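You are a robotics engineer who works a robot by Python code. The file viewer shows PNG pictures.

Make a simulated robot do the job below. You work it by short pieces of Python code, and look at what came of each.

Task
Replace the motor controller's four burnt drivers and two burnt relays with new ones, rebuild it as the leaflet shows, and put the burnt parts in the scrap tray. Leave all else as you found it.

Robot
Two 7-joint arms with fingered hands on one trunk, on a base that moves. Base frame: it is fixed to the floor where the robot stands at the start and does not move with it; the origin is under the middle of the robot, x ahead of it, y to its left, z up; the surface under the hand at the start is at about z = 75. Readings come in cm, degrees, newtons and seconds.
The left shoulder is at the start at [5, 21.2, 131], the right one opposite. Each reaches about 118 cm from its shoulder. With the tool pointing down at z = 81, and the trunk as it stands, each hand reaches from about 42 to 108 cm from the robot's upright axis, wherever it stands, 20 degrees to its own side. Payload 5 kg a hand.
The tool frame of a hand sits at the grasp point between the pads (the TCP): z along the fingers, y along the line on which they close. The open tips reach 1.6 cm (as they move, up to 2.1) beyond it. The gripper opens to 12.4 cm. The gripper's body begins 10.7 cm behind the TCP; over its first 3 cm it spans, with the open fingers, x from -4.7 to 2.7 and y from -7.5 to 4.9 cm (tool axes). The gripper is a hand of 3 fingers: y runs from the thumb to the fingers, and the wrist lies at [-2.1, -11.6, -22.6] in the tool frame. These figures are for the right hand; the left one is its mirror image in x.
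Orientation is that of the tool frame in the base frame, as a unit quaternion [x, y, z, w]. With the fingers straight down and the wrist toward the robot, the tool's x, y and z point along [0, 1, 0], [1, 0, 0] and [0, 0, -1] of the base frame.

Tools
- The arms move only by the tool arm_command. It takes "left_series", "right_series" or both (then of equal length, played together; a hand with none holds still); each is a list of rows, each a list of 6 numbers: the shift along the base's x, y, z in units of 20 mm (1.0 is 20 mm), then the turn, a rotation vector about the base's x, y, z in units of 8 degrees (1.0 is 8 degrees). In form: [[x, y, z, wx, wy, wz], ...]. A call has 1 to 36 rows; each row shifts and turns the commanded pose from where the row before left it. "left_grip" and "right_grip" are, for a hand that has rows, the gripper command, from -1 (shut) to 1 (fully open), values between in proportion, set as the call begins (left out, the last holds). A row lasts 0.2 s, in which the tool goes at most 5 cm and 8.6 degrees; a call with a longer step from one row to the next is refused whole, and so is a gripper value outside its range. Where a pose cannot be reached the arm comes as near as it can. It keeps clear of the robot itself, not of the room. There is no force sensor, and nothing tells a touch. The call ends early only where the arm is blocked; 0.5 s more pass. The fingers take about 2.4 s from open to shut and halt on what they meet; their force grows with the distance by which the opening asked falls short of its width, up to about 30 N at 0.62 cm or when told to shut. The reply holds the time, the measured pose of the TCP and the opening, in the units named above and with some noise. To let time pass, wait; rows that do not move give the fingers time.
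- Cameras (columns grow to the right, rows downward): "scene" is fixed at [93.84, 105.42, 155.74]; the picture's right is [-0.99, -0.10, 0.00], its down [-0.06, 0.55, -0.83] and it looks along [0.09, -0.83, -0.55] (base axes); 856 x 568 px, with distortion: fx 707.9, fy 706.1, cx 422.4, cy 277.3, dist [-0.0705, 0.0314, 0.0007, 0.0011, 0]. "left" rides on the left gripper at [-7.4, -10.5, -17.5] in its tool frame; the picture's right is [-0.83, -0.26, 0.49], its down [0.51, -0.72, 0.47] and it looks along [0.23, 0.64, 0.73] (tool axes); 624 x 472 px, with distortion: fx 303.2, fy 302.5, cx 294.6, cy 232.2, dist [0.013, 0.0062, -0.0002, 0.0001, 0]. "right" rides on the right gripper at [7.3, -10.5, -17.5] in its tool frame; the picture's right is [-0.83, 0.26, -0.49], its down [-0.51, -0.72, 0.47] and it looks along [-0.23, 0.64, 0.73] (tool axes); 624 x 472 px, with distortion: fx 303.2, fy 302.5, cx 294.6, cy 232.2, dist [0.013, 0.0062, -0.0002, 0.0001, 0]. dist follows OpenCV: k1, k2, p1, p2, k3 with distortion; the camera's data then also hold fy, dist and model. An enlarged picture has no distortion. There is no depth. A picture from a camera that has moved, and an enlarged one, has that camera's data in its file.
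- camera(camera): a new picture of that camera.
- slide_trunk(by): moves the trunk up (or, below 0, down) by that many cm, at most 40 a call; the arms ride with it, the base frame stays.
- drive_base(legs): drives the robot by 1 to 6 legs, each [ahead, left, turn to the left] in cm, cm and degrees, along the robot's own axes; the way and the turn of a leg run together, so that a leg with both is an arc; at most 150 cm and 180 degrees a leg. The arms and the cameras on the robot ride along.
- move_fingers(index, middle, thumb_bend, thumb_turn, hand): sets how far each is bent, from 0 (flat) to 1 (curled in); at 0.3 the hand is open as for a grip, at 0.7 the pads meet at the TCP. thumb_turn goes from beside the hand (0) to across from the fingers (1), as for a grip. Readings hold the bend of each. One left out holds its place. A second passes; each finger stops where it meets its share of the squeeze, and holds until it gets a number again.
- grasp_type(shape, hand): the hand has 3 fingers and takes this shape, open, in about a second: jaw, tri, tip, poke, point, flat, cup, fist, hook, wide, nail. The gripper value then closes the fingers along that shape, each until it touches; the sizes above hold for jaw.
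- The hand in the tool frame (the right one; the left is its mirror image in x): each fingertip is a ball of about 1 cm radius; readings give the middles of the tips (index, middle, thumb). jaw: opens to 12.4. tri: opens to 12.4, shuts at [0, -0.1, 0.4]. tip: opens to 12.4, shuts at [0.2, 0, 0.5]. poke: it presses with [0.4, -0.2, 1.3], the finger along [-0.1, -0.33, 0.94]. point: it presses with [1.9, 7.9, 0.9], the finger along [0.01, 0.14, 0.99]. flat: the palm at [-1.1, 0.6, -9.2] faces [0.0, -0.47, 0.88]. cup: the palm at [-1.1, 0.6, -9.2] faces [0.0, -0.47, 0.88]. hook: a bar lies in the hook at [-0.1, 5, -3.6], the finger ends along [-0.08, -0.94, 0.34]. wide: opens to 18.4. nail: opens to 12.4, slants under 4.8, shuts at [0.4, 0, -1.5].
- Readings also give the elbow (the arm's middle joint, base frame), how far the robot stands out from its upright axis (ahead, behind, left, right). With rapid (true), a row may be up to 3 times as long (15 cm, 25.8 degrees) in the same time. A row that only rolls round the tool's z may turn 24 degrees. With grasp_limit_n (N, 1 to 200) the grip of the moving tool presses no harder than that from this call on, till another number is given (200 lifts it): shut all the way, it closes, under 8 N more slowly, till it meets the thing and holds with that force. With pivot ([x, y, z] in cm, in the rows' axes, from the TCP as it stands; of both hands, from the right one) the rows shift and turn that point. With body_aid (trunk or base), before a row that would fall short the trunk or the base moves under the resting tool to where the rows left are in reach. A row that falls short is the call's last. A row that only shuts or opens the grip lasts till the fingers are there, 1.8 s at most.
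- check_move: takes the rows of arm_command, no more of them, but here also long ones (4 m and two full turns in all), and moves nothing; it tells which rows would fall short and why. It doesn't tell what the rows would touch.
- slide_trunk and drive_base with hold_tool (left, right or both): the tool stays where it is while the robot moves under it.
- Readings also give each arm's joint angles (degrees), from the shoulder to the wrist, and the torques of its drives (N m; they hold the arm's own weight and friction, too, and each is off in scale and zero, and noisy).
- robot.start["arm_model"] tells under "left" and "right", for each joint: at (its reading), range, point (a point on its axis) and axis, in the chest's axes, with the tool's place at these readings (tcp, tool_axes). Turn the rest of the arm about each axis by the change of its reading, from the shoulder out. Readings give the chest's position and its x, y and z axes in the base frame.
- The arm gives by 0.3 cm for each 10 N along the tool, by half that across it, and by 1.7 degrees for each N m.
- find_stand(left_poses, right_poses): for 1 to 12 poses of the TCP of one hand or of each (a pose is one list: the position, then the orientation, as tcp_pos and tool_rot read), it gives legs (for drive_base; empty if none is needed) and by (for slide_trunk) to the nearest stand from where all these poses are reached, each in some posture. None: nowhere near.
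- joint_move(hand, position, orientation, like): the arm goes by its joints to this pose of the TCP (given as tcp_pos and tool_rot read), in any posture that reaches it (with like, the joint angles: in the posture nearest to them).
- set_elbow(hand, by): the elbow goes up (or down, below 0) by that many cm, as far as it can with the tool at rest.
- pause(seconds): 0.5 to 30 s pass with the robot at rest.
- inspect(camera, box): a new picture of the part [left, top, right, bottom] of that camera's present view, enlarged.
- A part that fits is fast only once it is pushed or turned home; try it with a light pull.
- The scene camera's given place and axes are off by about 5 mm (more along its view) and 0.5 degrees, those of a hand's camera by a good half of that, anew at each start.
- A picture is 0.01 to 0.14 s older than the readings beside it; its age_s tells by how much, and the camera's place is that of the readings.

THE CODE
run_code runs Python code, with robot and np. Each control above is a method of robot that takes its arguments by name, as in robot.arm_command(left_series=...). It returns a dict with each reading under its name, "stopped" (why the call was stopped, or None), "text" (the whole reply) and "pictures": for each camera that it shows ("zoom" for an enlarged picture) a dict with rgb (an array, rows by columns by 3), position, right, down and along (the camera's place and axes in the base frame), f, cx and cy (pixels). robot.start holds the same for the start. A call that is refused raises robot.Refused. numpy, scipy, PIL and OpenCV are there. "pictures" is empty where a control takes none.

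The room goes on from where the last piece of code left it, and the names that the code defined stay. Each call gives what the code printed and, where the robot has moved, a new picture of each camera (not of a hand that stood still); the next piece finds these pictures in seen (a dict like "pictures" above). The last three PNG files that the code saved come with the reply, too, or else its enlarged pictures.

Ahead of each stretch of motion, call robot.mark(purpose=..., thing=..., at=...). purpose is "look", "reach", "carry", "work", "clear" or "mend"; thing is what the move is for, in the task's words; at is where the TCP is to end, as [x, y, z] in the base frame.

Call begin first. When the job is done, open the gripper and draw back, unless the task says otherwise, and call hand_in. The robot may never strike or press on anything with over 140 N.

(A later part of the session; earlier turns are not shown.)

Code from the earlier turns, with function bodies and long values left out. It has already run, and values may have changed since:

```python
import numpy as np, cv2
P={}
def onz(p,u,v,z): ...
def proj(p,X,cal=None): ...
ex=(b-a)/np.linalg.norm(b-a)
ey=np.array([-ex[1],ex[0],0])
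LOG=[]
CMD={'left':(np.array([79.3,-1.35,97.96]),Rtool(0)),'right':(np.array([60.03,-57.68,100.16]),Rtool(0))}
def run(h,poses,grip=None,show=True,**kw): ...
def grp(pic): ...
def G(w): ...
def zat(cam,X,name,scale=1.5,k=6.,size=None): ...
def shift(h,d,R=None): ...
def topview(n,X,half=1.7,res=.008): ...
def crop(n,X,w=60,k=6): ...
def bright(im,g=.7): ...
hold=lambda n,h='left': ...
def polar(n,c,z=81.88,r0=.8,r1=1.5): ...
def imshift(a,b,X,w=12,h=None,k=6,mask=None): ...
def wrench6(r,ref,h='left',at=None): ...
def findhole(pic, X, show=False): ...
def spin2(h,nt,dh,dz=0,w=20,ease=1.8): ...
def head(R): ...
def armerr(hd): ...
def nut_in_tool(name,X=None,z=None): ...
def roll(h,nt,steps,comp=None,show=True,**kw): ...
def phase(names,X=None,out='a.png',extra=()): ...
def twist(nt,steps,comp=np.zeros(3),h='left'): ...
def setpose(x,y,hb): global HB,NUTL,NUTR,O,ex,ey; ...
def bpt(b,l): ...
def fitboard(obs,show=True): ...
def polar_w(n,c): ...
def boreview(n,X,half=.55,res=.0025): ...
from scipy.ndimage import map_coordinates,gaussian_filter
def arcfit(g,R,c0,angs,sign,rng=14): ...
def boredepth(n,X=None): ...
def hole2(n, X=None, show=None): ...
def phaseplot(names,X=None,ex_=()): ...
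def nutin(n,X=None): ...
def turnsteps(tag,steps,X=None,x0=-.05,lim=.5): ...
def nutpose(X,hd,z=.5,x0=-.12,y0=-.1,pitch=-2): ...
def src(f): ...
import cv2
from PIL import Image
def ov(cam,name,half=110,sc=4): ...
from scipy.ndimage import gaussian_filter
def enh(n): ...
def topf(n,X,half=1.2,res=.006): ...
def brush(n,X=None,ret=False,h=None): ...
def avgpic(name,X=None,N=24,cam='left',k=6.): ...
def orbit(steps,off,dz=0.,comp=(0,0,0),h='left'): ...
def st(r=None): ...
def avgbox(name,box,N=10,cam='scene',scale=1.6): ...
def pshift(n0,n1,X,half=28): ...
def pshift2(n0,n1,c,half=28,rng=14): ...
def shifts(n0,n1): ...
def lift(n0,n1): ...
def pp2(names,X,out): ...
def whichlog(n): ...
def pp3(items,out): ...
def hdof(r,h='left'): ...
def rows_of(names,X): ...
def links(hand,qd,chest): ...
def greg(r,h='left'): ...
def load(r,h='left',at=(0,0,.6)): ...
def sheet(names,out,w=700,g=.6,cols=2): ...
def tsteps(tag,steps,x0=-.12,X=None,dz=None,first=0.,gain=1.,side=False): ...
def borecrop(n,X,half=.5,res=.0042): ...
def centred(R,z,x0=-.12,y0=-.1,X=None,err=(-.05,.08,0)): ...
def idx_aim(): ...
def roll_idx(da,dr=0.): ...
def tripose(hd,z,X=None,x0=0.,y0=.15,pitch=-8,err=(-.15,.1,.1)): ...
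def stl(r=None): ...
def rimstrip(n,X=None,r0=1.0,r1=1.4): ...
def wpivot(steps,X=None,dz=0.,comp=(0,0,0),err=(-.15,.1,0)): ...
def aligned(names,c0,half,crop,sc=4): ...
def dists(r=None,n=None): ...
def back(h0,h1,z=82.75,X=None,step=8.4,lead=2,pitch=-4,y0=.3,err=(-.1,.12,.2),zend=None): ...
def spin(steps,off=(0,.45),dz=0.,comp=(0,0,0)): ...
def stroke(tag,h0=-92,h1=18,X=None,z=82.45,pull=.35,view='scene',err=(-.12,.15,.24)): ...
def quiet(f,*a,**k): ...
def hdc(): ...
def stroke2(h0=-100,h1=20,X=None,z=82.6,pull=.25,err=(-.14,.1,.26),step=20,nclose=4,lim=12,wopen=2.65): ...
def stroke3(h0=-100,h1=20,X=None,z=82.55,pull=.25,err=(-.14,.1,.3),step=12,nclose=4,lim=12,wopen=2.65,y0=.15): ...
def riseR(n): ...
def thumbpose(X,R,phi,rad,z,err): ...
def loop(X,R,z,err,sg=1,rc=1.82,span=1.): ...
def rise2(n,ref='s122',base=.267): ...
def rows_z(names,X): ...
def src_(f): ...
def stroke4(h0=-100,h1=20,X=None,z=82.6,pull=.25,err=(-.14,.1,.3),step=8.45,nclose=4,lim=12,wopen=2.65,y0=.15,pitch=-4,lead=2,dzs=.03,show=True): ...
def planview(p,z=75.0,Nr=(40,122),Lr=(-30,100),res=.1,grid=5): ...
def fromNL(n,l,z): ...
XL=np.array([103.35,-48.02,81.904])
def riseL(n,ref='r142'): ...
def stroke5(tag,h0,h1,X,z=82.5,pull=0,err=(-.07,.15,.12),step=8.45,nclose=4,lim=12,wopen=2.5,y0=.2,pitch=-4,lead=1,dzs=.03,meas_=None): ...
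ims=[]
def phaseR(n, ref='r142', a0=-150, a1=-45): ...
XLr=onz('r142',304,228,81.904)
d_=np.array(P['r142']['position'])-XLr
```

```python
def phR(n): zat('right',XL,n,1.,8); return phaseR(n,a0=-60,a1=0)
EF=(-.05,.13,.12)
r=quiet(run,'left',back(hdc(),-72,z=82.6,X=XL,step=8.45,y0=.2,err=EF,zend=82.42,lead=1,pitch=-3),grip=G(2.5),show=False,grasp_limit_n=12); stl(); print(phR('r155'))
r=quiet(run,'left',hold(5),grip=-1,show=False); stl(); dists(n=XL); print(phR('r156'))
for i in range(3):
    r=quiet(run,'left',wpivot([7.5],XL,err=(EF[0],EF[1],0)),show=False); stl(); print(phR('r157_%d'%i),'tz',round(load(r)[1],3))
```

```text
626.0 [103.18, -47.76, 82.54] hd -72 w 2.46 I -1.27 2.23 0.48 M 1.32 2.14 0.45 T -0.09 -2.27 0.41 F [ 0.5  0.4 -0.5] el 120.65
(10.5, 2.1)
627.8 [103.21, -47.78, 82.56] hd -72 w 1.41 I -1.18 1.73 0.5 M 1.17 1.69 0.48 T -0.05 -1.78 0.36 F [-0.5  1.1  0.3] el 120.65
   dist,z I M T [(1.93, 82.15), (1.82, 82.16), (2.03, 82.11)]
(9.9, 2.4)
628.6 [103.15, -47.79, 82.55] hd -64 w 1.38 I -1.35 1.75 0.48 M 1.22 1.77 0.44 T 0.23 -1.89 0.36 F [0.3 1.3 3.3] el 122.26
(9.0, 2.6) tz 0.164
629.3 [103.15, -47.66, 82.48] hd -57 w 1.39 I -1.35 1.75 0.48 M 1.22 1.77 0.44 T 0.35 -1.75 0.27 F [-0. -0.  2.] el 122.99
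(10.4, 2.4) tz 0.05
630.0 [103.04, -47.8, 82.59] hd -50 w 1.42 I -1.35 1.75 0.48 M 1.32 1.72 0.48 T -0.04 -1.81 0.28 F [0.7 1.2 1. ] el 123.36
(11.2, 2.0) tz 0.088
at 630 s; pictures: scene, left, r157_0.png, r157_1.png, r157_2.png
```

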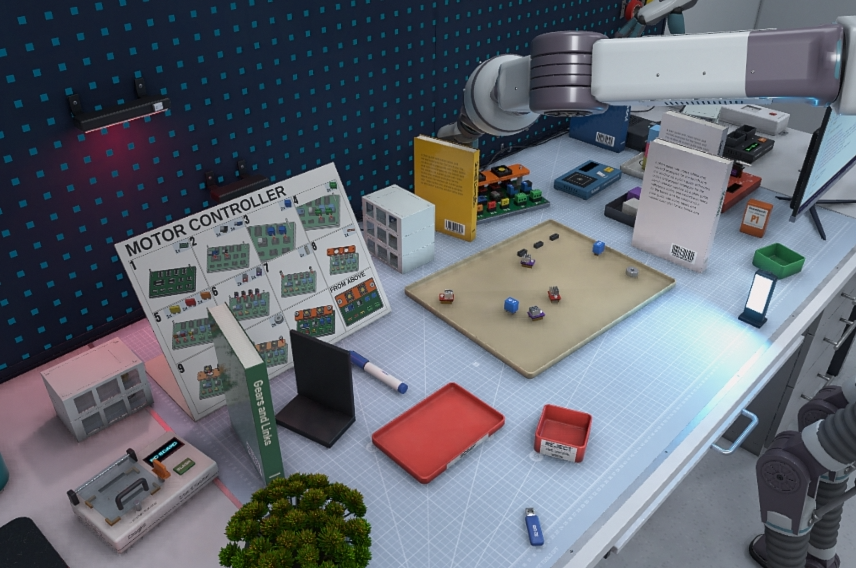

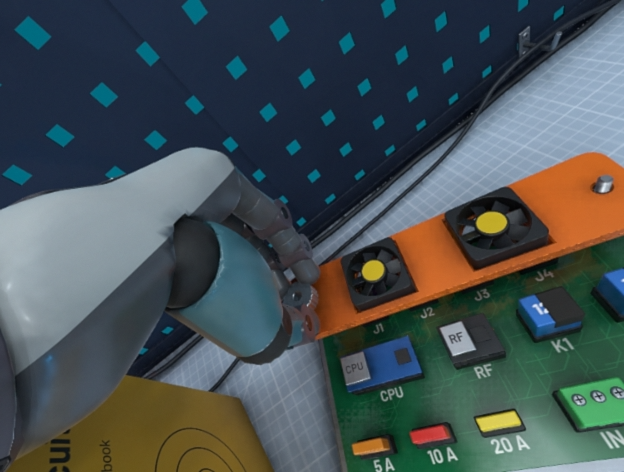

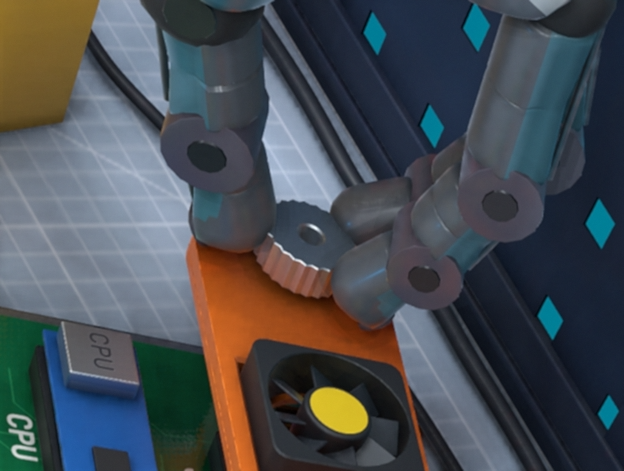

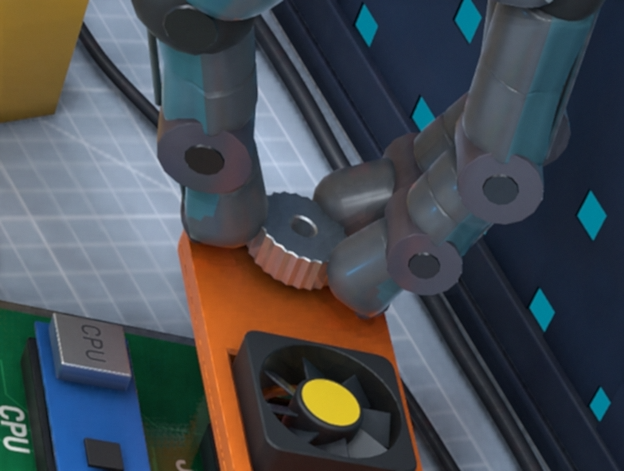

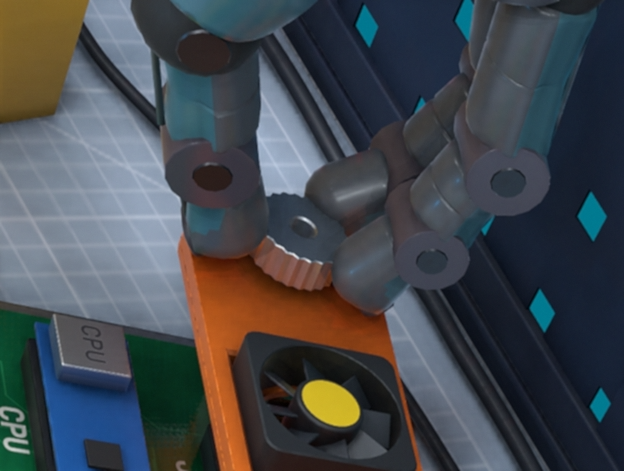

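```python
robot.mark(purpose='mend',thing='left thumb nut',at=[103.3,-48.0,82.4])
s_=shift('left',[0.08,-.03,-.2])
r=quiet(run,'left',[s_]*4,grip=-1,grasp_limit_n=20,show=False); stl(); dists(n=XL); print(phR('r158'),r['left_bend'])
for i in range(2):
    r=quiet(run,'left',wpivot([7.5],XL,err=(EF[0],EF[1],0)),show=False); stl(); dists(n=XL); print(phR('r159_%d'%i),'tz',round(load(r)[1],3))
zat('left',XL,'l159',1.,6)
```

```text
630.9 [103.05, -47.85, 82.56] hd -50 w 1.41 I -1.31 1.61 0.36 M 1.32 1.72 0.48 T -0.19 -1.71 0.4 F [1.5 4.7 4.7] el 122.97
   dist,z I M T [(1.93, 82.28), (1.86, 82.17), (2.04, 82.08)]
(11.6, 1.8) [0.66, 0.66, 0.66, 1.0]
631.6 [102.97, -47.91, 82.45] hd -42 w 1.4 I -1.31 1.52 0.4 M 1.32 1.72 0.48 T -0.02 -1.71 0.29 F [1.9 2.2 4.4] el 123.17
   dist,z I M T [(1.9, 82.13), (1.8, 82.06), (2.06, 82.07)]
(10.9, 1.5) tz 0.19
632.3 [103.02, -47.88, 82.64] hd -35 w 1.38 I -1.25 1.62 0.43 M 1.42 1.67 0.52 T 0.14 -1.75 0.34 F [0.7 5.1 4.8] el 122.68
   dist,z I M T [(1.85, 82.29), (1.9, 82.21), (2.08, 82.21)]
(11.9, 1.1) tz 0.14
at 632 s; pictures: scene, left, r159_0.png, r159_1.png, l159.png
```

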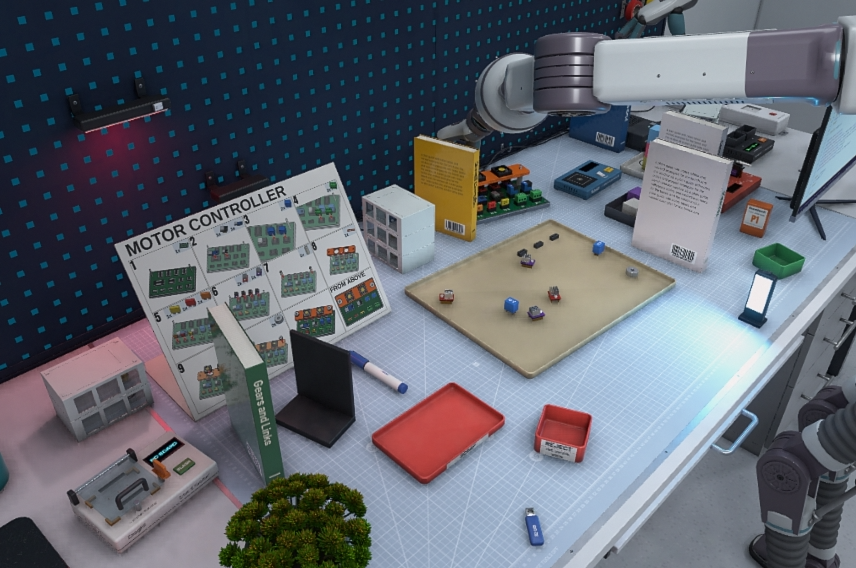

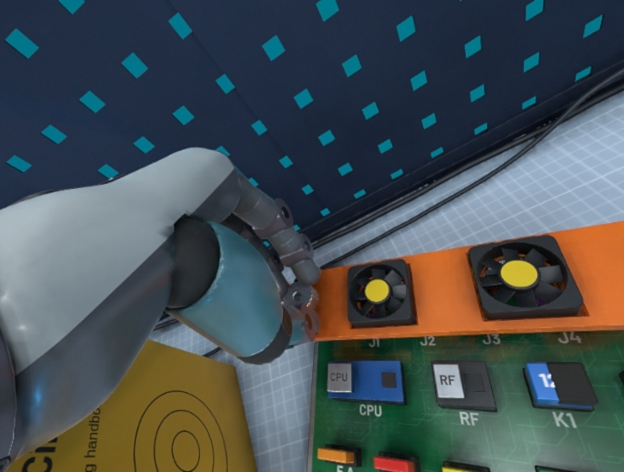

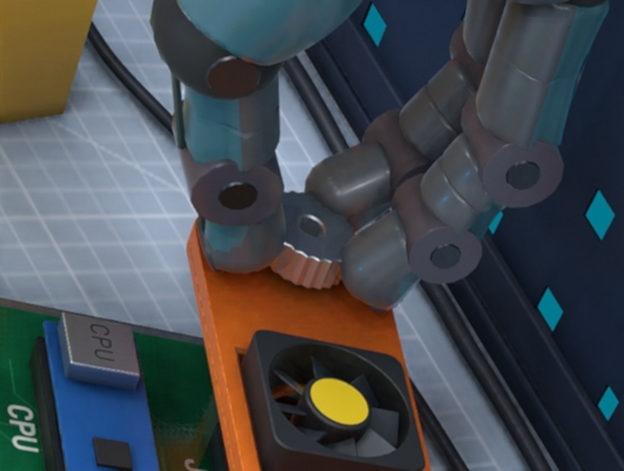

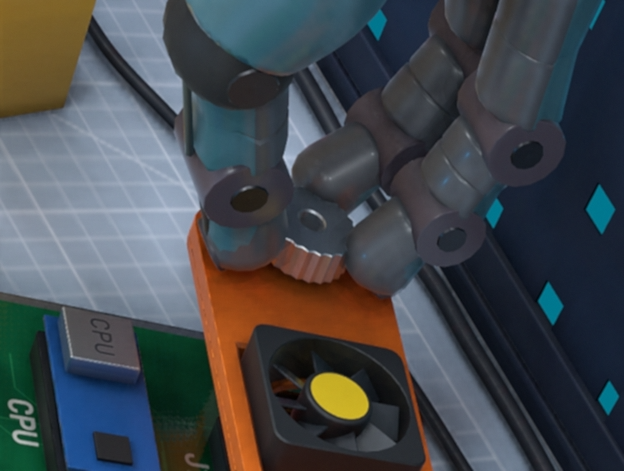

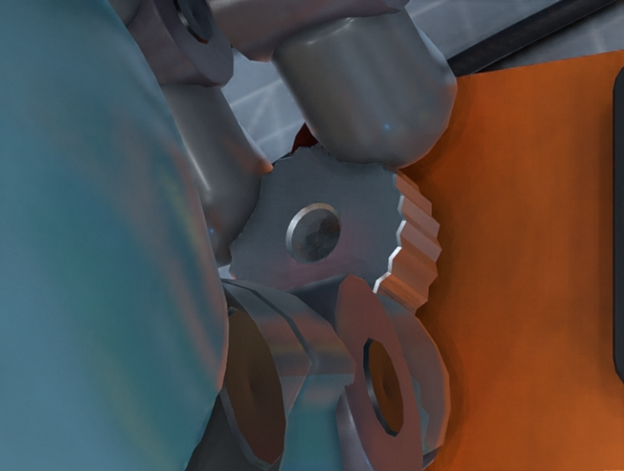

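```python
print(len(LOG),type(LOG[0]))
for i,r_ in enumerate(LOG):
    if isinstance(r_,tuple): r_=r_[-1]
    if r_['t']>330 and r_['t']<523:
        try:
            f,tz=load(r_); ft=r_['left_fingertips']
            print(i,r_['t'],r_['left_shape'],r_['left_tcp_pos'],'hd %.0f'%hdof(r_),'w',r_['left_grip_width'],'I',*ft[0],'M',*ft[1],'T',*ft[2],'F',np.round(f,1),'tz %.2f'%tz)
        except Exception as e: print(i,e)
```

```text
I -1.28 1.22 0.55 M 1.32 1.29 0.49 T 0.02 -1.27 0.26 F [-0.2 -1.4  1.1] tz -0.12
292 397.6 tri [87.37, -57.9, 82.56] hd -77 w 0.52 I -1.27 1.13 0.56 M 1.23 1.34 0.52 T 0.17 -1.29 0.38 F [-1.6 -2.5  1.2] tz -0.00
293 398.3 tri [87.32, -57.84, 82.45] hd -69 w 0.44 I -1.27 1.13 0.56 M 1.3 1.4 0.5 T 0.17 -1.29 0.38 F [ 0.8 -1.3  3.1] tz -0.01
294 399.0 tri [87.19, -57.66, 82.51] hd -61 w 0.32 I -1.33 1.09 0.59 M 1.25 1.37 0.69 T 0.1 -1.16 0.3 F [ 0.9 -0.4  2.9] tz 0.07
295 399.7 tri [87.18, -57.85, 82.49] hd -53 w 0.35 I -1.33 1.09 0.59 M 1.32 1.25 0.62 T 0.23 -1.28 0.29 F [0.3 3.8 9.4] tz 0.01
296 400.7 tri [87.22, -57.98, 82.52] hd -37 w 0.06 I -1.46 0.92 0.64 M 1.18 1.26 0.57 T 0.15 -1.27 0.41 F [1.1 2.1 5. ] tz 0.06
297 401.8 tri [87.17, -58.03, 82.63] hd -17 w 0.11 I -1.4 1.13 0.69 M 1.3 1.19 0.57 T 0.15 -1.27 0.41 F [1.5 2.4 5. ] tz -0.00
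298 402.9 tri [87.18, -58.26, 82.52] hd 1 w 0.0 I -1.48 1.04 0.6 M 1.19 1.16 0.65 T 0.18 -1.35 0.35 F [ 1.5 -0.1 -1.1] tz 0.01
299 404.0 tri [87.22, -58.44, 82.34] hd 20 w 0.0 I -1.37 0.93 0.51 M 1.29 1.26 0.65 T 0.45 -1.32 0.43 F [ 4.8  0.9 -0.1] tz 0.10
300 408.9 tri [87.51, -57.78, 82.6] hd -105 w 2.57 I -1.2 2.25 0.49 M 1.21 2.2 0.47 T -0.06 -2.43 0.31 F [-0.5 -0.3  2.9] tz -0.02
301 411.6 tri [87.68, -57.57, 82.54] hd -105 w 0.6 I -1.45 1.24 0.5 M 1.32 1.55 0.47 T 0.06 -1.07 0.27 F [-0.8  2.5  4.5] tz -0.13
302 413.0 tri [87.39, -57.67, 82.55] hd -85 w 0.64 I -1.28 1.38 0.5 M 1.25 1.5 0.49 T 0.06 -1.07 0.27 F [1.8 4.5 5.1] tz -0.08
303 414.2 tri [86.85, -57.74, 82.46] hd -65 w 0.65 I -1.26 0.89 0.37 M 1.23 1.79 0.62 T -0.08 -1.06 0.23 F [4.4 1.  3.3] tz -0.11
304 415.2 tri [86.9, -58.07, 82.52] hd -45 w 0.57 I -1.27 0.77 0.35 M 1.23 1.79 0.62 T -0.08 -1.06 0.23 F [5.6 6.8 5.2] tz 0.13
305 416.1 tri [86.83, -58.38, 82.54] hd -25 w 0.57 I -1.27 0.77 0.35 M 1.23 1.79 0.62 T -0.08 -1.06 0.23 F [6.8 3.6 1.5] tz 0.15
306 417.1 tri [86.9, -58.46, 82.4] hd -6 w 0.57 I -1.27 0.77 0.35 M 1.23 1.79 0.62 T -0.19 -1.13 0.29 F [10.4  2.2  2. ] tz 0.16
307 418.2 tri [87.08, -58.6, 82.49] hd 15 w 0.56 I -1.27 0.77 0.35 M 1.28 1.69 0.68 T -0.19 -1.13 0.29 F [ 8.4  5.2 -0.1] tz -0.02
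308 418.7 tri [87.02, -58.62, 82.48] hd 15 w 0.56 I -1.24 0.64 0.36 M 1.28 1.69 0.68 T -0.1 -1.08 0.29 F [ 0.2  3.8 -1.7] tz 0.01
309 419.2 tri [87.02, -58.63, 82.51] hd 15 w 0.55 I -1.24 0.64 0.36 M 1.28 1.69 0.68 T -0.1 -1.08 0.29 F [-0.4  3.5 -5.7] tz -0.03
310 420.0 tri [86.95, -58.51, 82.54] hd 4 w 0.54 I -1.38 0.9 0.42 M 1.28 1.69 0.68 T -0.24 -1.11 0.3 F [ 1.   2.7 -8. ] tz -0.11
311 420.7 tri [86.89, -58.43, 82.53] hd -7 w 0.52 I -1.38 0.9 0.42 M 1.28 1.69 0.68 T -0.24 -1.11 0.3 F [-0.3  2.7 -7.8] tz -0.10
312 421.6 tri [86.85, -58.34, 82.61] hd -18 w 0.4 I -1.38 0.9 0.42 M 1.28 1.69 0.68 T -0.24 -1.11 0.3 F [ 1.5  2.4 -6.1] tz -0.04
313 422.9 tri [86.9, -57.86, 82.67] hd -58 w 0.32 I -1.29 0.93 0.56 M 1.34 1.87 0.62 T -0.18 -0.99 0.32 F [ 1.1 -2.3 -3.1] tz -0.11
314 424.4 tri [87.29, -57.49, 82.74] hd -98 w 0.29 I -1.29 0.93 0.56 M 1.31 1.82 0.66 T -0.18 -0.99 0.32 F [-0.8  0.1 -2. ] tz -0.14
315 425.8 tri [86.79, -58.13, 83.16] hd -58 w 0.47 I -1.08 0.5 0.29 M 1.19 1.89 0.58 T 0.26 -0.65 0.17 F [ 4.8 -2.   3.8] tz 0.07
316 428.1 tri [87.56, -57.81, 82.64] hd -92 w 2.62 I -1.2 2.31 0.54 M 1.25 2.24 0.52 T 0.03 -2.39 0.37 F [0.8 2.  6.3] tz -0.05
317 430.8 tri [87.59, -57.81, 82.62] hd -92 w 0.33 I -1.43 1.41 0.59 M 1.3 1.09 0.49 T -0.11 -1.37 0.24 F [-3.9 -1.6  4.2] tz 0.02
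318 434.0 tri [87.18, -58.27, 82.45] hd 18 w 0.08 I -1.44 1.05 0.59 M 1.15 1.03 0.57 T -0.04 -1.39 0.41 F [-1.7  1.2  4.4] tz -0.05
319 434.6 tri [87.22, -58.26, 82.58] hd 18 w 0.08 I -1.27 1.17 0.64 M 1.29 0.97 0.56 T -0.05 -1.49 0.37 F [ 0.8  2.6 -6.7] tz -0.04
320 438.5 tri [87.42, -57.83, 82.6] hd -92 w 2.55 I -1.27 2.28 0.44 M 1.32 2.2 0.5 T -0.06 -2.25 0.32 F [1.4 1.  4.4] tz 0.03
321 440.6 tri [87.4, -57.89, 82.5] hd -92 w 1.53 I -1.33 1.73 0.46 M 1.14 1.77 0.49 T -0.02 -1.77 0.35 F [ 0.4 -1.4  4.6] tz -0.03
322 443.9 tri [87.08, -58.24, 82.46] hd 18 w 1.59 I -1.33 1.73 0.46 M 1.38 1.74 0.39 T -0.02 -1.77 0.35 F [2.5 0.8 3.3] tz -0.06
323 444.5 tri [87.13, -58.28, 82.6] hd 18 w 1.57 I -1.33 1.73 0.46 M 1.13 1.76 0.42 T -0.1 -1.82 0.3 F [ 1.6  0.7 -3. ] tz -0.10
324 448.2 tri [87.63, -57.94, 82.58] hd -92 w 2.57 I -1.22 2.17 0.5 M 1.24 2.17 0.49 T -0.08 -2.23 0.34 F [0.2 0.7 2.1] tz 0.03
325 450.5 tri [87.64, -57.98, 82.54] hd -92 w 1.62 I -1.29 1.86 0.51 M 1.33 1.56 0.43 T -0.09 -1.84 0.37 F [-0.1 -1.3  1.5] tz -0.02
326 453.7 tri [87.2, -58.15, 82.59] hd 18 w 1.63 I -1.19 1.8 0.44 M 1.22 1.48 0.48 T 0.06 -1.76 0.27 F [-5.1  1.9 -0.8] tz -0.06
327 454.2 tri [87.2, -58.14, 82.64] hd 18 w 1.6 I -1.19 1.8 0.44 M 1.22 1.48 0.48 T 0.06 -1.76 0.27 F [-3.9  1.3 -5.4] tz -0.03
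328 457.9 tri [87.52, -57.83, 82.51] hd -92 w 2.67 I -1.2 2.24 0.52 M 1.26 2.34 0.54 T 0.0 -2.3 0.37 F [0.4 0.8 2.8] tz -0.07
329 460.0 tri [87.4, -57.94, 82.53] hd -92 w 1.92 I -1.2 1.9 0.52 M 1.38 1.86 0.4 T 0.04 -1.74 0.32 F [-0.4  0.2  0.9] tz 0.01
330 463.2 tri [87.09, -58.28, 82.55] hd 18 w 1.95 I -1.29 1.75 0.45 M 1.32 1.83 0.46 T 0.03 -1.74 0.37 F [ 0.2  0.8 -1.3] tz -0.05
331 463.9 tri [87.19, -58.28, 82.69] hd 18 w 1.97 I -1.29 1.75 0.45 M 1.32 1.83 0.46 T 0.0 -1.81 0.26 F [ 0.3  1.7 -6.8] tz -0.09
332 467.6 tri [87.38, -57.97, 82.65] hd -100 w 2.91 I -1.29 2.36 0.52 M 1.26 2.36 0.44 T -0.03 -2.26 0.28 F [0.3 0.5 0.1] tz 0.02
333 471.7 tri [87.48, -58.16, 83.04] hd 20 w 1.79 I -1.22 1.48 0.37 M 1.21 1.61 0.41 T 0.09 -1.99 0.28 F [ 1.3  2.9 -1.6] tz -0.12
334 475.5 tri [87.57, -57.96, 82.63] hd -100 w 2.53 I -1.22 2.28 0.55 M 1.2 2.17 0.39 T 0.03 -2.43 0.47 F [-0.1  0.5  1.4] tz 0.10
335 479.7 tri [87.35, -58.19, 82.57] hd 20 w 1.79 I -1.17 1.67 0.46 M 1.31 1.72 0.36 T 0.03 -1.82 0.32 F [ 0.8  4.6 -5.1] tz -0.08
336 483.7 tri [87.51, -57.85, 82.57] hd -100 w 2.78 I -1.35 2.23 0.48 M 1.33 2.21 0.44 T 0.0 -2.42 0.24 F [-0.   0.9  2.3] tz 0.05
337 487.9 tri [87.27, -58.17, 82.69] hd 20 w 1.57 I -1.2 1.69 0.52 M 1.22 1.65 0.43 T 0.07 -1.94 0.26 F [ 0.2  5.5 -4.8] tz -0.08
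338 491.8 tri [87.57, -57.89, 82.66] hd -100 w 2.71 I -1.19 2.18 0.49 M 1.24 2.23 0.34 T -0.01 -2.34 0.32 F [0.1 0.4 2.4] tz 0.03
339 496.2 tri [87.27, -58.27, 82.66] hd 20 w 1.47 I -1.3 1.61 0.59 M 1.2 1.73 0.41 T 0.07 -1.97 0.32 F [-3.4  4.9 -2.9] tz -0.08
340 500.1 tri [87.53, -57.86, 82.56] hd -100 w 2.6 I -1.33 2.31 0.51 M 1.12 2.24 0.54 T -0.02 -2.4 0.27 F [ 0.4 -0.1  1.4] tz -0.15
341 504.3 tri [87.28, -58.18, 82.59] hd 20 w 1.44 I -1.24 1.49 0.47 M 1.29 1.6 0.5 T 0.06 -1.97 0.26 F [ 1.4  3.2 -3.5] tz 0.01
342 507.8 tri [87.42, -58.19, 82.72] hd -40 w 3.13 I -1.17 2.52 0.46 M 1.22 2.54 0.48 T 0.05 -2.76 0.38 F [-0.6  0.3  0.3] tz 0.04
343 508.1 tri [87.26, -57.97, 82.71] hd -40 w 3.13 I -1.17 2.52 0.46 M 1.22 2.54 0.48 T 0.05 -2.76 0.38 F [0.  0.8 0.4] tz 0.08
344 510.8 tri [87.38, -57.88, 82.78] hd -40 w 3.05 I -1.17 2.52 0.46 M 1.22 2.54 0.48 T -0.02 -2.6 0.33 F [0.  0.4 0.7] tz 0.03
345 511.6 tri [88.58, -58.33, 82.83] hd -40 w 3.22 I -1.17 2.52 0.46 M 1.22 2.54 0.48 T 0.09 -2.96 0.42 F [-0.7  2.2 -0.2] tz 0.06
346 512.3 tri [88.65, -58.43, 82.82] hd -40 w 3.37 I -1.17 2.52 0.46 M 1.22 2.54 0.48 T 0.01 -2.97 0.43 F [-1.4  6.1  0.5] tz 0.07
347 513.0 tri [88.62, -58.35, 82.75] hd -40 w 3.14 I -1.17 2.52 0.46 M 1.22 2.54 0.48 T 0.08 -2.88 0.44 F [-2.5  7.8  1. ] tz -0.01
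348 513.7 tri [88.42, -58.28, 82.56] hd -40 w 3.09 I -1.17 2.52 0.46 M 1.22 2.54 0.48 T 0.15 -2.76 0.43 F [-4.3 10.8  1.4] tz 0.06
349 515.2 tri [87.87, -60.64, 82.75] hd -40 w 2.85 I -1.17 2.52 0.46 M 1.22 2.54 0.48 T -0.35 -1.65 0.16 F [ 5.9  0.  -0.2] tz -0.14
350 516.3 tri [87.49, -58.01, 82.61] hd -44 w 3.07 I -1.18 2.36 0.48 M 1.25 2.51 0.56 T 0.19 -2.73 0.42 F [-0.3  0.5 -0.1] tz -0.03
351 518.3 tri [87.59, -57.89, 82.58] hd -100 w 2.6 I -1.21 2.2 0.53 M 1.17 2.36 0.53 T -0.04 -2.38 0.32 F [0.3 0.  1.5] tz -0.23
352 522.5 tri [87.38, -58.28, 82.73] hd 20 w 1.55 I -1.16 1.62 0.46 M 1.21 1.74 0.42 T 0.11 -1.83 0.27 F [-0.8  3.6 -2.9] tz -0.09
at 632 s; pictures: none, as the robot has not moved
```

```python
def pl_(i0,i1):
    for i in range(i0,i1):
        r_=LOG[i]
        try:
            f,tz=load(r_); ft=np.round(r_['left_fingertips'],1)
            print(i,r_['t'],r_['left_shape'],*np.round(np.array(r_['left_tcp_pos'])-[87,-58,80],1),'h%.0f'%hdof(r_),'w',r_['left_grip_width'],'I',*ft[0],'T',*ft[2],'F',*np.round(f).astype(int),'%.2f'%tz)
        except Exception as e: print(i,e)
pl_(0,120)
```

```text
0.85 I -0.8 1.1 -1.5 T -0.2 -1.8 -1.7 F -4 1 -5 0.04
24 53.9 nail 2.5 0.5 0.5 h-8 w 0.41 I -0.8 1.0 -1.5 T 0.1 -1.7 -1.7 F -13 1 -4 -0.04
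25 55.5 nail 2.2 0.2 0.6 h-9 w 3.87 I -0.4 2.9 -1.4 T -0.3 -3.0 -1.6 F 1 0 -1 0.01
26 58.9 nail 1.9 -0.3 5.2 h-95 w 3.85 I -0.5 2.8 -1.4 T -0.3 -3.0 -1.7 F 0 0 -1 -0.02
27 60.6 nail 2.0 -0.4 5.1 h-95 w 3.85 I -0.5 2.8 -1.4 T -0.3 -3.0 -1.7 F 0 0 0 -0.06
28 61.5 tri 2.0 -0.4 5.0 h-95 w 11.68 I -1.2 6.8 0.5 T -0.2 -7.1 0.3 F 0 0 0 0.00
29 66.0 tri 2.0 -0.4 2.6 h-95 w 3.05 I -1.1 2.6 0.5 T 0.0 -2.6 0.3 F 0 0 0 0.07
30 67.7 tri 2.0 -0.5 2.6 h-95 w 1.09 I -1.3 1.4 0.5 T -0.0 -2.0 0.4 F 0 -1 2 -0.03
31 69.8 tri 2.2 0.1 3.1 h17 w 0.39 I -1.2 0.6 0.3 T 0.9 -0.6 -0.1 F -15 -5 16 0.20
32 71.1 tri 2.0 -0.6 2.5 h17 w 3.18 I -1.2 2.5 0.4 T -0.1 -2.8 0.4 F 0 0 5 0.02
33 74.9 tri 2.3 -0.7 4.8 h-88 w 3.05 I -1.2 2.5 0.5 T -0.1 -2.7 0.4 F 0 0 0 -0.04
34 75.8 nail 2.3 -0.6 4.8 h-88 w 12.38 I -0.2 7.0 0.4 T -0.0 -7.1 0.2 F 0 0 0 -0.08
35 80.7 nail 2.3 -0.7 0.3 h-88 w 3.1 I -0.3 2.6 -1.6 T -0.2 -2.6 -1.6 F 0 -1 0 0.08
36 82.8 nail 2.4 -0.6 0.5 h-88 w 0.96 I -0.4 1.3 -1.5 T -0.2 -2.0 -1.5 F 1 -1 -7 -0.04
37 84.2 nail 2.6 0.4 0.6 h-21 w 0.52 I -0.7 1.1 -1.4 T 0.1 -1.8 -1.6 F -9 -4 -8 -0.13
38 85.5 nail 2.8 -0.6 0.5 h-88 w 0.15 I -0.7 0.8 -1.4 T -0.2 -1.5 -1.6 F -6 -2 -9 -0.17
39 87.6 nail 2.3 -0.6 0.9 h-88 w 4.71 I -0.4 3.2 -1.6 T -0.3 -3.4 -1.6 F 0 0 0 -0.11
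40 89.1 nail 2.4 -0.7 5.4 h-88 w 4.69 I -0.4 3.2 -1.6 T -0.2 -3.3 -1.8 F 0 0 0 -0.06
41 91.0 nail 0.8 -0.3 0.4 h-88 w 3.25 I -0.4 2.7 -1.4 T -0.3 -2.7 -1.7 F 0 0 0 0.05
42 92.9 nail 0.8 -0.3 0.4 h-88 w 1.92 I -0.4 1.7 -1.6 T -0.3 -2.2 -1.6 F 0 -1 -1 -0.02
43 93.6 nail 0.8 -0.3 0.4 h-84 w 1.85 I -0.6 1.8 -1.4 T -0.2 -2.2 -1.7 F 0 2 -1 -0.05
44 94.2 nail 0.8 -0.3 0.4 h-80 w 1.84 I -0.6 1.8 -1.4 T -0.2 -2.2 -1.7 F 0 1 -2 -0.16
45 94.7 nail 0.9 -0.2 0.5 h-76 w 1.85 I -0.6 1.8 -1.4 T -0.2 -2.2 -1.7 F 0 0 -1 -0.16
46 95.2 nail 1.2 -0.2 0.4 h-72 w 1.79 I -0.5 1.7 -1.4 T -0.2 -2.2 -1.7 F -2 1 0 0.01
47 98.5 nail 0.7 -0.1 5.0 h-100 w 3.69 I -0.4 2.7 -1.4 T -0.3 -2.8 -1.6 F 0 0 -1 -0.00
48 99.4 tri 0.7 -0.2 5.0 h-100 w 11.37 I -1.1 6.7 0.5 T -0.1 -7.1 0.3 F 0 0 0 0.03
49 104.4 tri 0.6 0.0 2.4 h-100 w 2.98 I -1.2 2.4 0.5 T 0.0 -2.5 0.3 F 0 0 0 0.04
50 105.3 tri 0.6 -0.2 2.3 h-100 w 3.07 I -1.2 2.4 0.5 T 0.0 -2.5 0.3 F 0 -2 6 0.01
51 108.1 tri 0.6 -0.0 2.4 h-100 w 0.79 I -1.4 1.4 0.7 T 0.0 -1.9 0.4 F 0 -1 6 -0.08
52 108.8 tri 0.7 0.2 2.6 h-95 w 0.32 I -1.4 1.4 0.7 T 0.1 -1.2 0.4 F -1 5 12 -0.12
53 109.6 tri 0.7 0.1 2.7 h-90 w 0.28 I -1.3 1.2 0.6 T 0.4 -1.1 0.3 F -1 4 13 0.06
54 110.3 tri 0.8 0.1 2.7 h-85 w 0.35 I -1.4 1.2 0.8 T 0.2 -1.4 0.3 F -1 5 14 -0.12
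55 111.0 tri 0.7 0.1 2.6 h-80 w 0.35 I -1.4 1.3 0.6 T 0.4 -1.1 0.2 F -1 6 15 0.08
56 111.7 tri 0.7 -0.0 2.7 h-75 w 0.12 I -1.4 1.3 0.7 T 0.4 -1.1 0.1 F -2 4 13 0.10
57 112.3 tri 0.6 0.0 2.7 h-70 w 0.22 I -1.4 1.2 0.5 T 0.5 -1.1 0.2 F -3 3 13 0.19
58 113.0 tri 0.7 0.0 2.6 h-65 w 0.07 I -1.6 1.3 0.7 T 0.3 -1.4 0.4 F -3 -1 11 -0.06
59 113.8 tri 0.5 0.2 2.7 h-60 w 0.03 I -1.6 1.3 0.7 T 0.2 -1.2 0.3 F -2 6 13 -0.05
60 115.4 tri 0.6 0.0 3.0 h-18 w 0.02 I -1.4 1.1 0.8 T 0.8 -0.6 0.0 F -2 -3 18 0.25
61 116.7 tri 0.3 0.1 2.5 h-18 w 3.0 I -1.2 2.7 0.5 T 0.0 -2.9 0.4 F 0 0 4 -0.02
62 118.0 tri 0.2 -0.0 2.4 h-18 w 1.15 I -1.2 1.4 0.4 T -0.1 -1.2 0.2 F 0 7 4 -0.04
63 118.7 tri 0.3 0.1 2.5 h-22 w 1.09 I -1.3 1.4 0.5 T -0.1 -1.5 0.3 F -2 6 8 -0.05
64 119.4 tri 0.4 -0.1 2.4 h-26 w 1.1 I -1.3 1.4 0.5 T -0.2 -1.9 0.4 F -1 3 8 -0.03
65 120.2 tri 0.4 -0.1 2.5 h-30 w 0.91 I -1.2 1.4 0.6 T -0.1 -1.7 0.3 F 0 3 6 -0.02
66 121.0 tri 0.6 -0.1 2.4 h-34 w 0.97 I -1.2 1.4 0.6 T -0.0 -1.8 0.4 F -1 4 9 0.04
67 121.8 tri 0.6 -0.0 2.4 h-38 w 0.86 I -1.3 1.5 0.5 T -0.0 -2.0 0.4 F -2 2 10 -0.08
68 122.5 tri 0.5 -0.0 2.4 h-33 w 0.94 I -1.3 1.4 0.5 T -0.0 -1.7 0.3 F -1 4 9 -0.07
69 123.2 tri 0.6 -0.2 2.5 h-28 w 1.0 I -1.2 1.4 0.5 T -0.0 -1.7 0.3 F -2 2 7 -0.10
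70 124.0 tri 0.5 0.2 2.5 h-23 w 0.69 I -1.3 1.4 0.5 T -0.0 -1.7 0.3 F 0 2 5 0.04
71 124.9 tri 0.5 0.2 2.5 h-18 w 0.9 I -1.3 1.4 0.5 T 0.1 -1.7 0.4 F 0 2 7 -0.06
72 125.6 tri 0.5 0.1 2.4 h-13 w 0.73 I -1.3 1.4 0.5 T 0.2 -1.9 0.4 F -3 3 7 -0.03
73 126.5 tri 0.5 0.1 2.3 h-8 w 1.03 I -1.2 1.5 0.5 T 0.1 -1.8 0.4 F -1 1 6 -0.05
74 127.3 tri 0.4 0.1 2.5 h-3 w 0.68 I -1.3 1.5 0.5 T 0.3 -1.6 0.4 F -3 2 5 -0.03
75 127.9 tri 0.5 -0.0 2.5 h-8 w 0.84 I -1.3 1.5 0.5 T 0.1 -1.8 0.3 F 0 2 2 0.03
76 128.7 tri 0.6 -0.0 2.5 h-13 w 0.98 I -1.3 1.5 0.5 T 0.2 -1.8 0.3 F -2 2 7 0.12
77 129.5 tri 0.6 0.0 2.5 h-18 w 0.79 I -1.2 1.4 0.4 T 0.2 -1.8 0.3 F -1 2 6 -0.05
78 130.2 tri 0.7 0.1 2.5 h-23 w 0.94 I -1.3 1.5 0.6 T 0.2 -1.8 0.3 F 1 2 7 -0.05
79 131.0 tri 0.6 0.1 2.5 h-28 w 0.85 I -1.2 1.5 0.5 T 0.2 -1.8 0.3 F 1 0 6 -0.06
80 131.8 tri 0.7 0.0 2.5 h-33 w 0.76 I -1.3 1.4 0.6 T -0.0 -1.7 0.4 F 0 3 8 -0.10
81 132.6 tri 0.5 0.0 2.5 h-38 w 0.9 I -1.2 1.6 0.6 T 0.0 -1.8 0.4 F 1 1 6 -0.01
82 133.3 tri 0.5 0.0 2.5 h-43 w 0.91 I -1.2 1.6 0.6 T 0.2 -1.8 0.4 F 0 2 7 0.03
83 134.1 tri 0.5 -0.0 2.4 h-48 w 0.92 I -1.2 1.3 0.5 T 0.1 -1.8 0.4 F 0 3 5 -0.04
84 134.8 tri 0.5 0.1 2.5 h-54 w 0.5 I -1.3 1.3 0.6 T -0.1 -1.5 0.5 F 1 4 4 -0.01
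85 135.5 tri 0.7 0.1 2.4 h-60 w 0.51 I -1.3 1.4 0.5 T 0.1 -1.7 0.4 F 0 3 5 -0.09
86 136.2 tri 0.7 0.1 2.4 h-66 w 0.55 I -1.2 1.4 0.6 T 0.1 -1.7 0.4 F -1 2 6 -0.08
87 136.7 tri 0.8 0.0 2.6 h-72 w 0.55 I -1.3 1.5 0.6 T 0.1 -1.7 0.4 F -2 0 7 0.16
88 137.2 tri 0.7 -0.2 2.4 h-78 w 0.55 I -1.4 1.4 0.6 T 0.2 -1.8 0.4 F -2 2 7 -0.02
89 137.8 tri 0.7 -0.2 2.4 h-84 w 0.55 I -1.3 1.4 0.6 T 0.2 -1.8 0.4 F -3 0 7 0.06
90 138.5 tri 0.6 -0.1 2.5 h-90 w 0.55 I -1.3 1.4 0.6 T 0.2 -1.9 0.4 F -3 1 7 0.11
91 139.2 tri 0.7 -0.1 2.5 h-96 w 0.55 I -1.3 1.5 0.6 T 0.1 -1.7 0.4 F -1 0 6 0.04
92 139.8 tri 0.9 -0.2 2.4 h-102 w 0.54 I -1.3 1.5 0.6 T 0.1 -1.7 0.4 F 0 1 5 0.09
93 140.4 tri 0.7 -0.1 2.4 h-108 w 0.54 I -1.3 1.5 0.6 T 0.1 -1.7 0.4 F 1 1 6 0.01
94 141.0 tri 0.8 -0.1 2.4 h-98 w 0.54 I -1.3 1.5 0.6 T 0.1 -1.7 0.4 F 0 1 6 -0.07
95 141.8 tri 0.9 -0.1 2.6 h-85 w 0.55 I -1.3 1.5 0.6 T 0.3 -1.8 0.4 F -3 0 7 -0.04
96 142.4 tri 0.6 0.0 2.5 h-69 w 0.55 I -1.3 1.4 0.6 T 0.1 -1.7 0.4 F -2 0 5 -0.01
97 143.0 tri 0.5 -0.0 2.5 h-50 w 0.55 I -1.3 1.4 0.6 T 0.1 -1.7 0.4 F -1 1 6 -0.09
98 143.6 tri 0.5 0.1 2.5 h-28 w 0.61 I -1.3 1.4 0.6 T 0.1 -1.8 0.4 F -1 1 7 -0.10
99 144.3 tri 0.4 -0.0 2.5 h-3 w 0.62 I -1.3 1.4 0.6 T 0.1 -1.7 0.4 F 0 1 6 -0.02
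100 145.4 tri 0.3 0.0 2.5 h-3 w 0.62 I -1.4 1.4 0.6 T 0.0 -1.8 0.4 F 0 2 8 -0.09
101 146.1 tri 0.5 -0.0 2.5 h-3 w 0.56 I -1.3 1.4 0.6 T 0.2 -1.7 0.4 F 0 2 2 -0.07
102 146.7 tri 0.5 -0.0 2.6 h-3 w 0.54 I -1.3 1.4 0.6 T 0.2 -1.7 0.4 F 1 1 -4 -0.05
103 147.7 tri 0.4 -0.1 2.7 h-3 w 0.53 I -1.3 1.4 0.6 T 0.2 -1.7 0.4 F 0 3 -4 -0.02
104 148.2 tri 0.4 0.1 2.8 h2 w 0.53 I -1.3 1.4 0.6 T 0.2 -1.7 0.4 F -1 2 -2 0.01
105 148.9 tri 0.3 -0.0 2.9 h7 w 0.56 I -1.3 1.3 0.6 T 0.1 -1.7 0.4 F 0 -1 2 -0.04
106 149.5 tri 0.3 -0.0 2.9 h14 w 0.56 I -1.3 1.3 0.6 T 0.1 -1.7 0.4 F -1 1 3 -0.11
107 150.1 tri 0.3 -0.0 2.9 h21 w 0.56 I -1.3 1.3 0.6 T 0.1 -1.6 0.4 F -1 0 2 0.02
108 155.4 tri 0.8 -0.1 5.0 h-105 w 3.57 I -1.2 2.9 0.5 T 0.1 -2.9 0.4 F 0 0 -1 0.01
109 156.3 tip 0.8 -0.1 5.0 h-105 w 11.12 I -0.1 7.0 0.3 T -0.0 -7.1 0.2 F 0 0 0 -0.09
110 160.9 tip 0.6 -0.2 2.3 h-105 w 3.5 I -0.1 2.6 0.5 T -0.0 -2.8 0.4 F 0 0 1 0.05
111 162.7 tip 0.7 0.0 2.5 h-105 w 2.3 I -0.2 2.6 0.4 T 0.0 -1.6 0.4 F 0 4 7 -0.05
112 164.0 tip 0.6 0.0 2.5 h-100 w 1.96 I -0.1 1.9 0.4 T 0.1 -1.5 0.3 F 0 5 7 -0.14
113 164.9 tip 0.5 0.0 2.5 h-95 w 1.93 I -0.1 1.9 0.4 T 0.1 -1.5 0.3 F 1 5 7 0.05
114 165.6 tip 0.6 0.0 2.5 h-90 w 1.95 I -0.1 1.9 0.4 T 0.1 -1.5 0.3 F 0 5 6 -0.14
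115 166.4 tip 0.5 0.0 2.4 h-85 w 1.95 I -0.3 1.8 0.4 T 0.1 -1.5 0.3 F 1 5 8 -0.04
116 167.0 tip 0.6 0.0 2.4 h-80 w 1.95 I -0.3 1.8 0.4 T 0.1 -1.5 0.3 F 0 6 6 -0.02
117 167.7 tip 0.8 0.0 2.3 h-75 w 1.93 I -0.3 1.8 0.4 T 0.1 -1.5 0.3 F -3 5 7 -0.10
118 168.9 tip 0.9 0.4 2.4 h-55 w 1.9 I -0.3 1.8 0.4 T 0.5 -1.4 0.2 F -5 3 3 -0.01
119 170.0 tip 0.9 0.3 2.3 h-35 w 1.39 I -0.3 1.6 0.4 T 0.8 -1.2 0.2 F -7 2 2 0.01
at 632 s; pictures: none, as the robot has not moved
```

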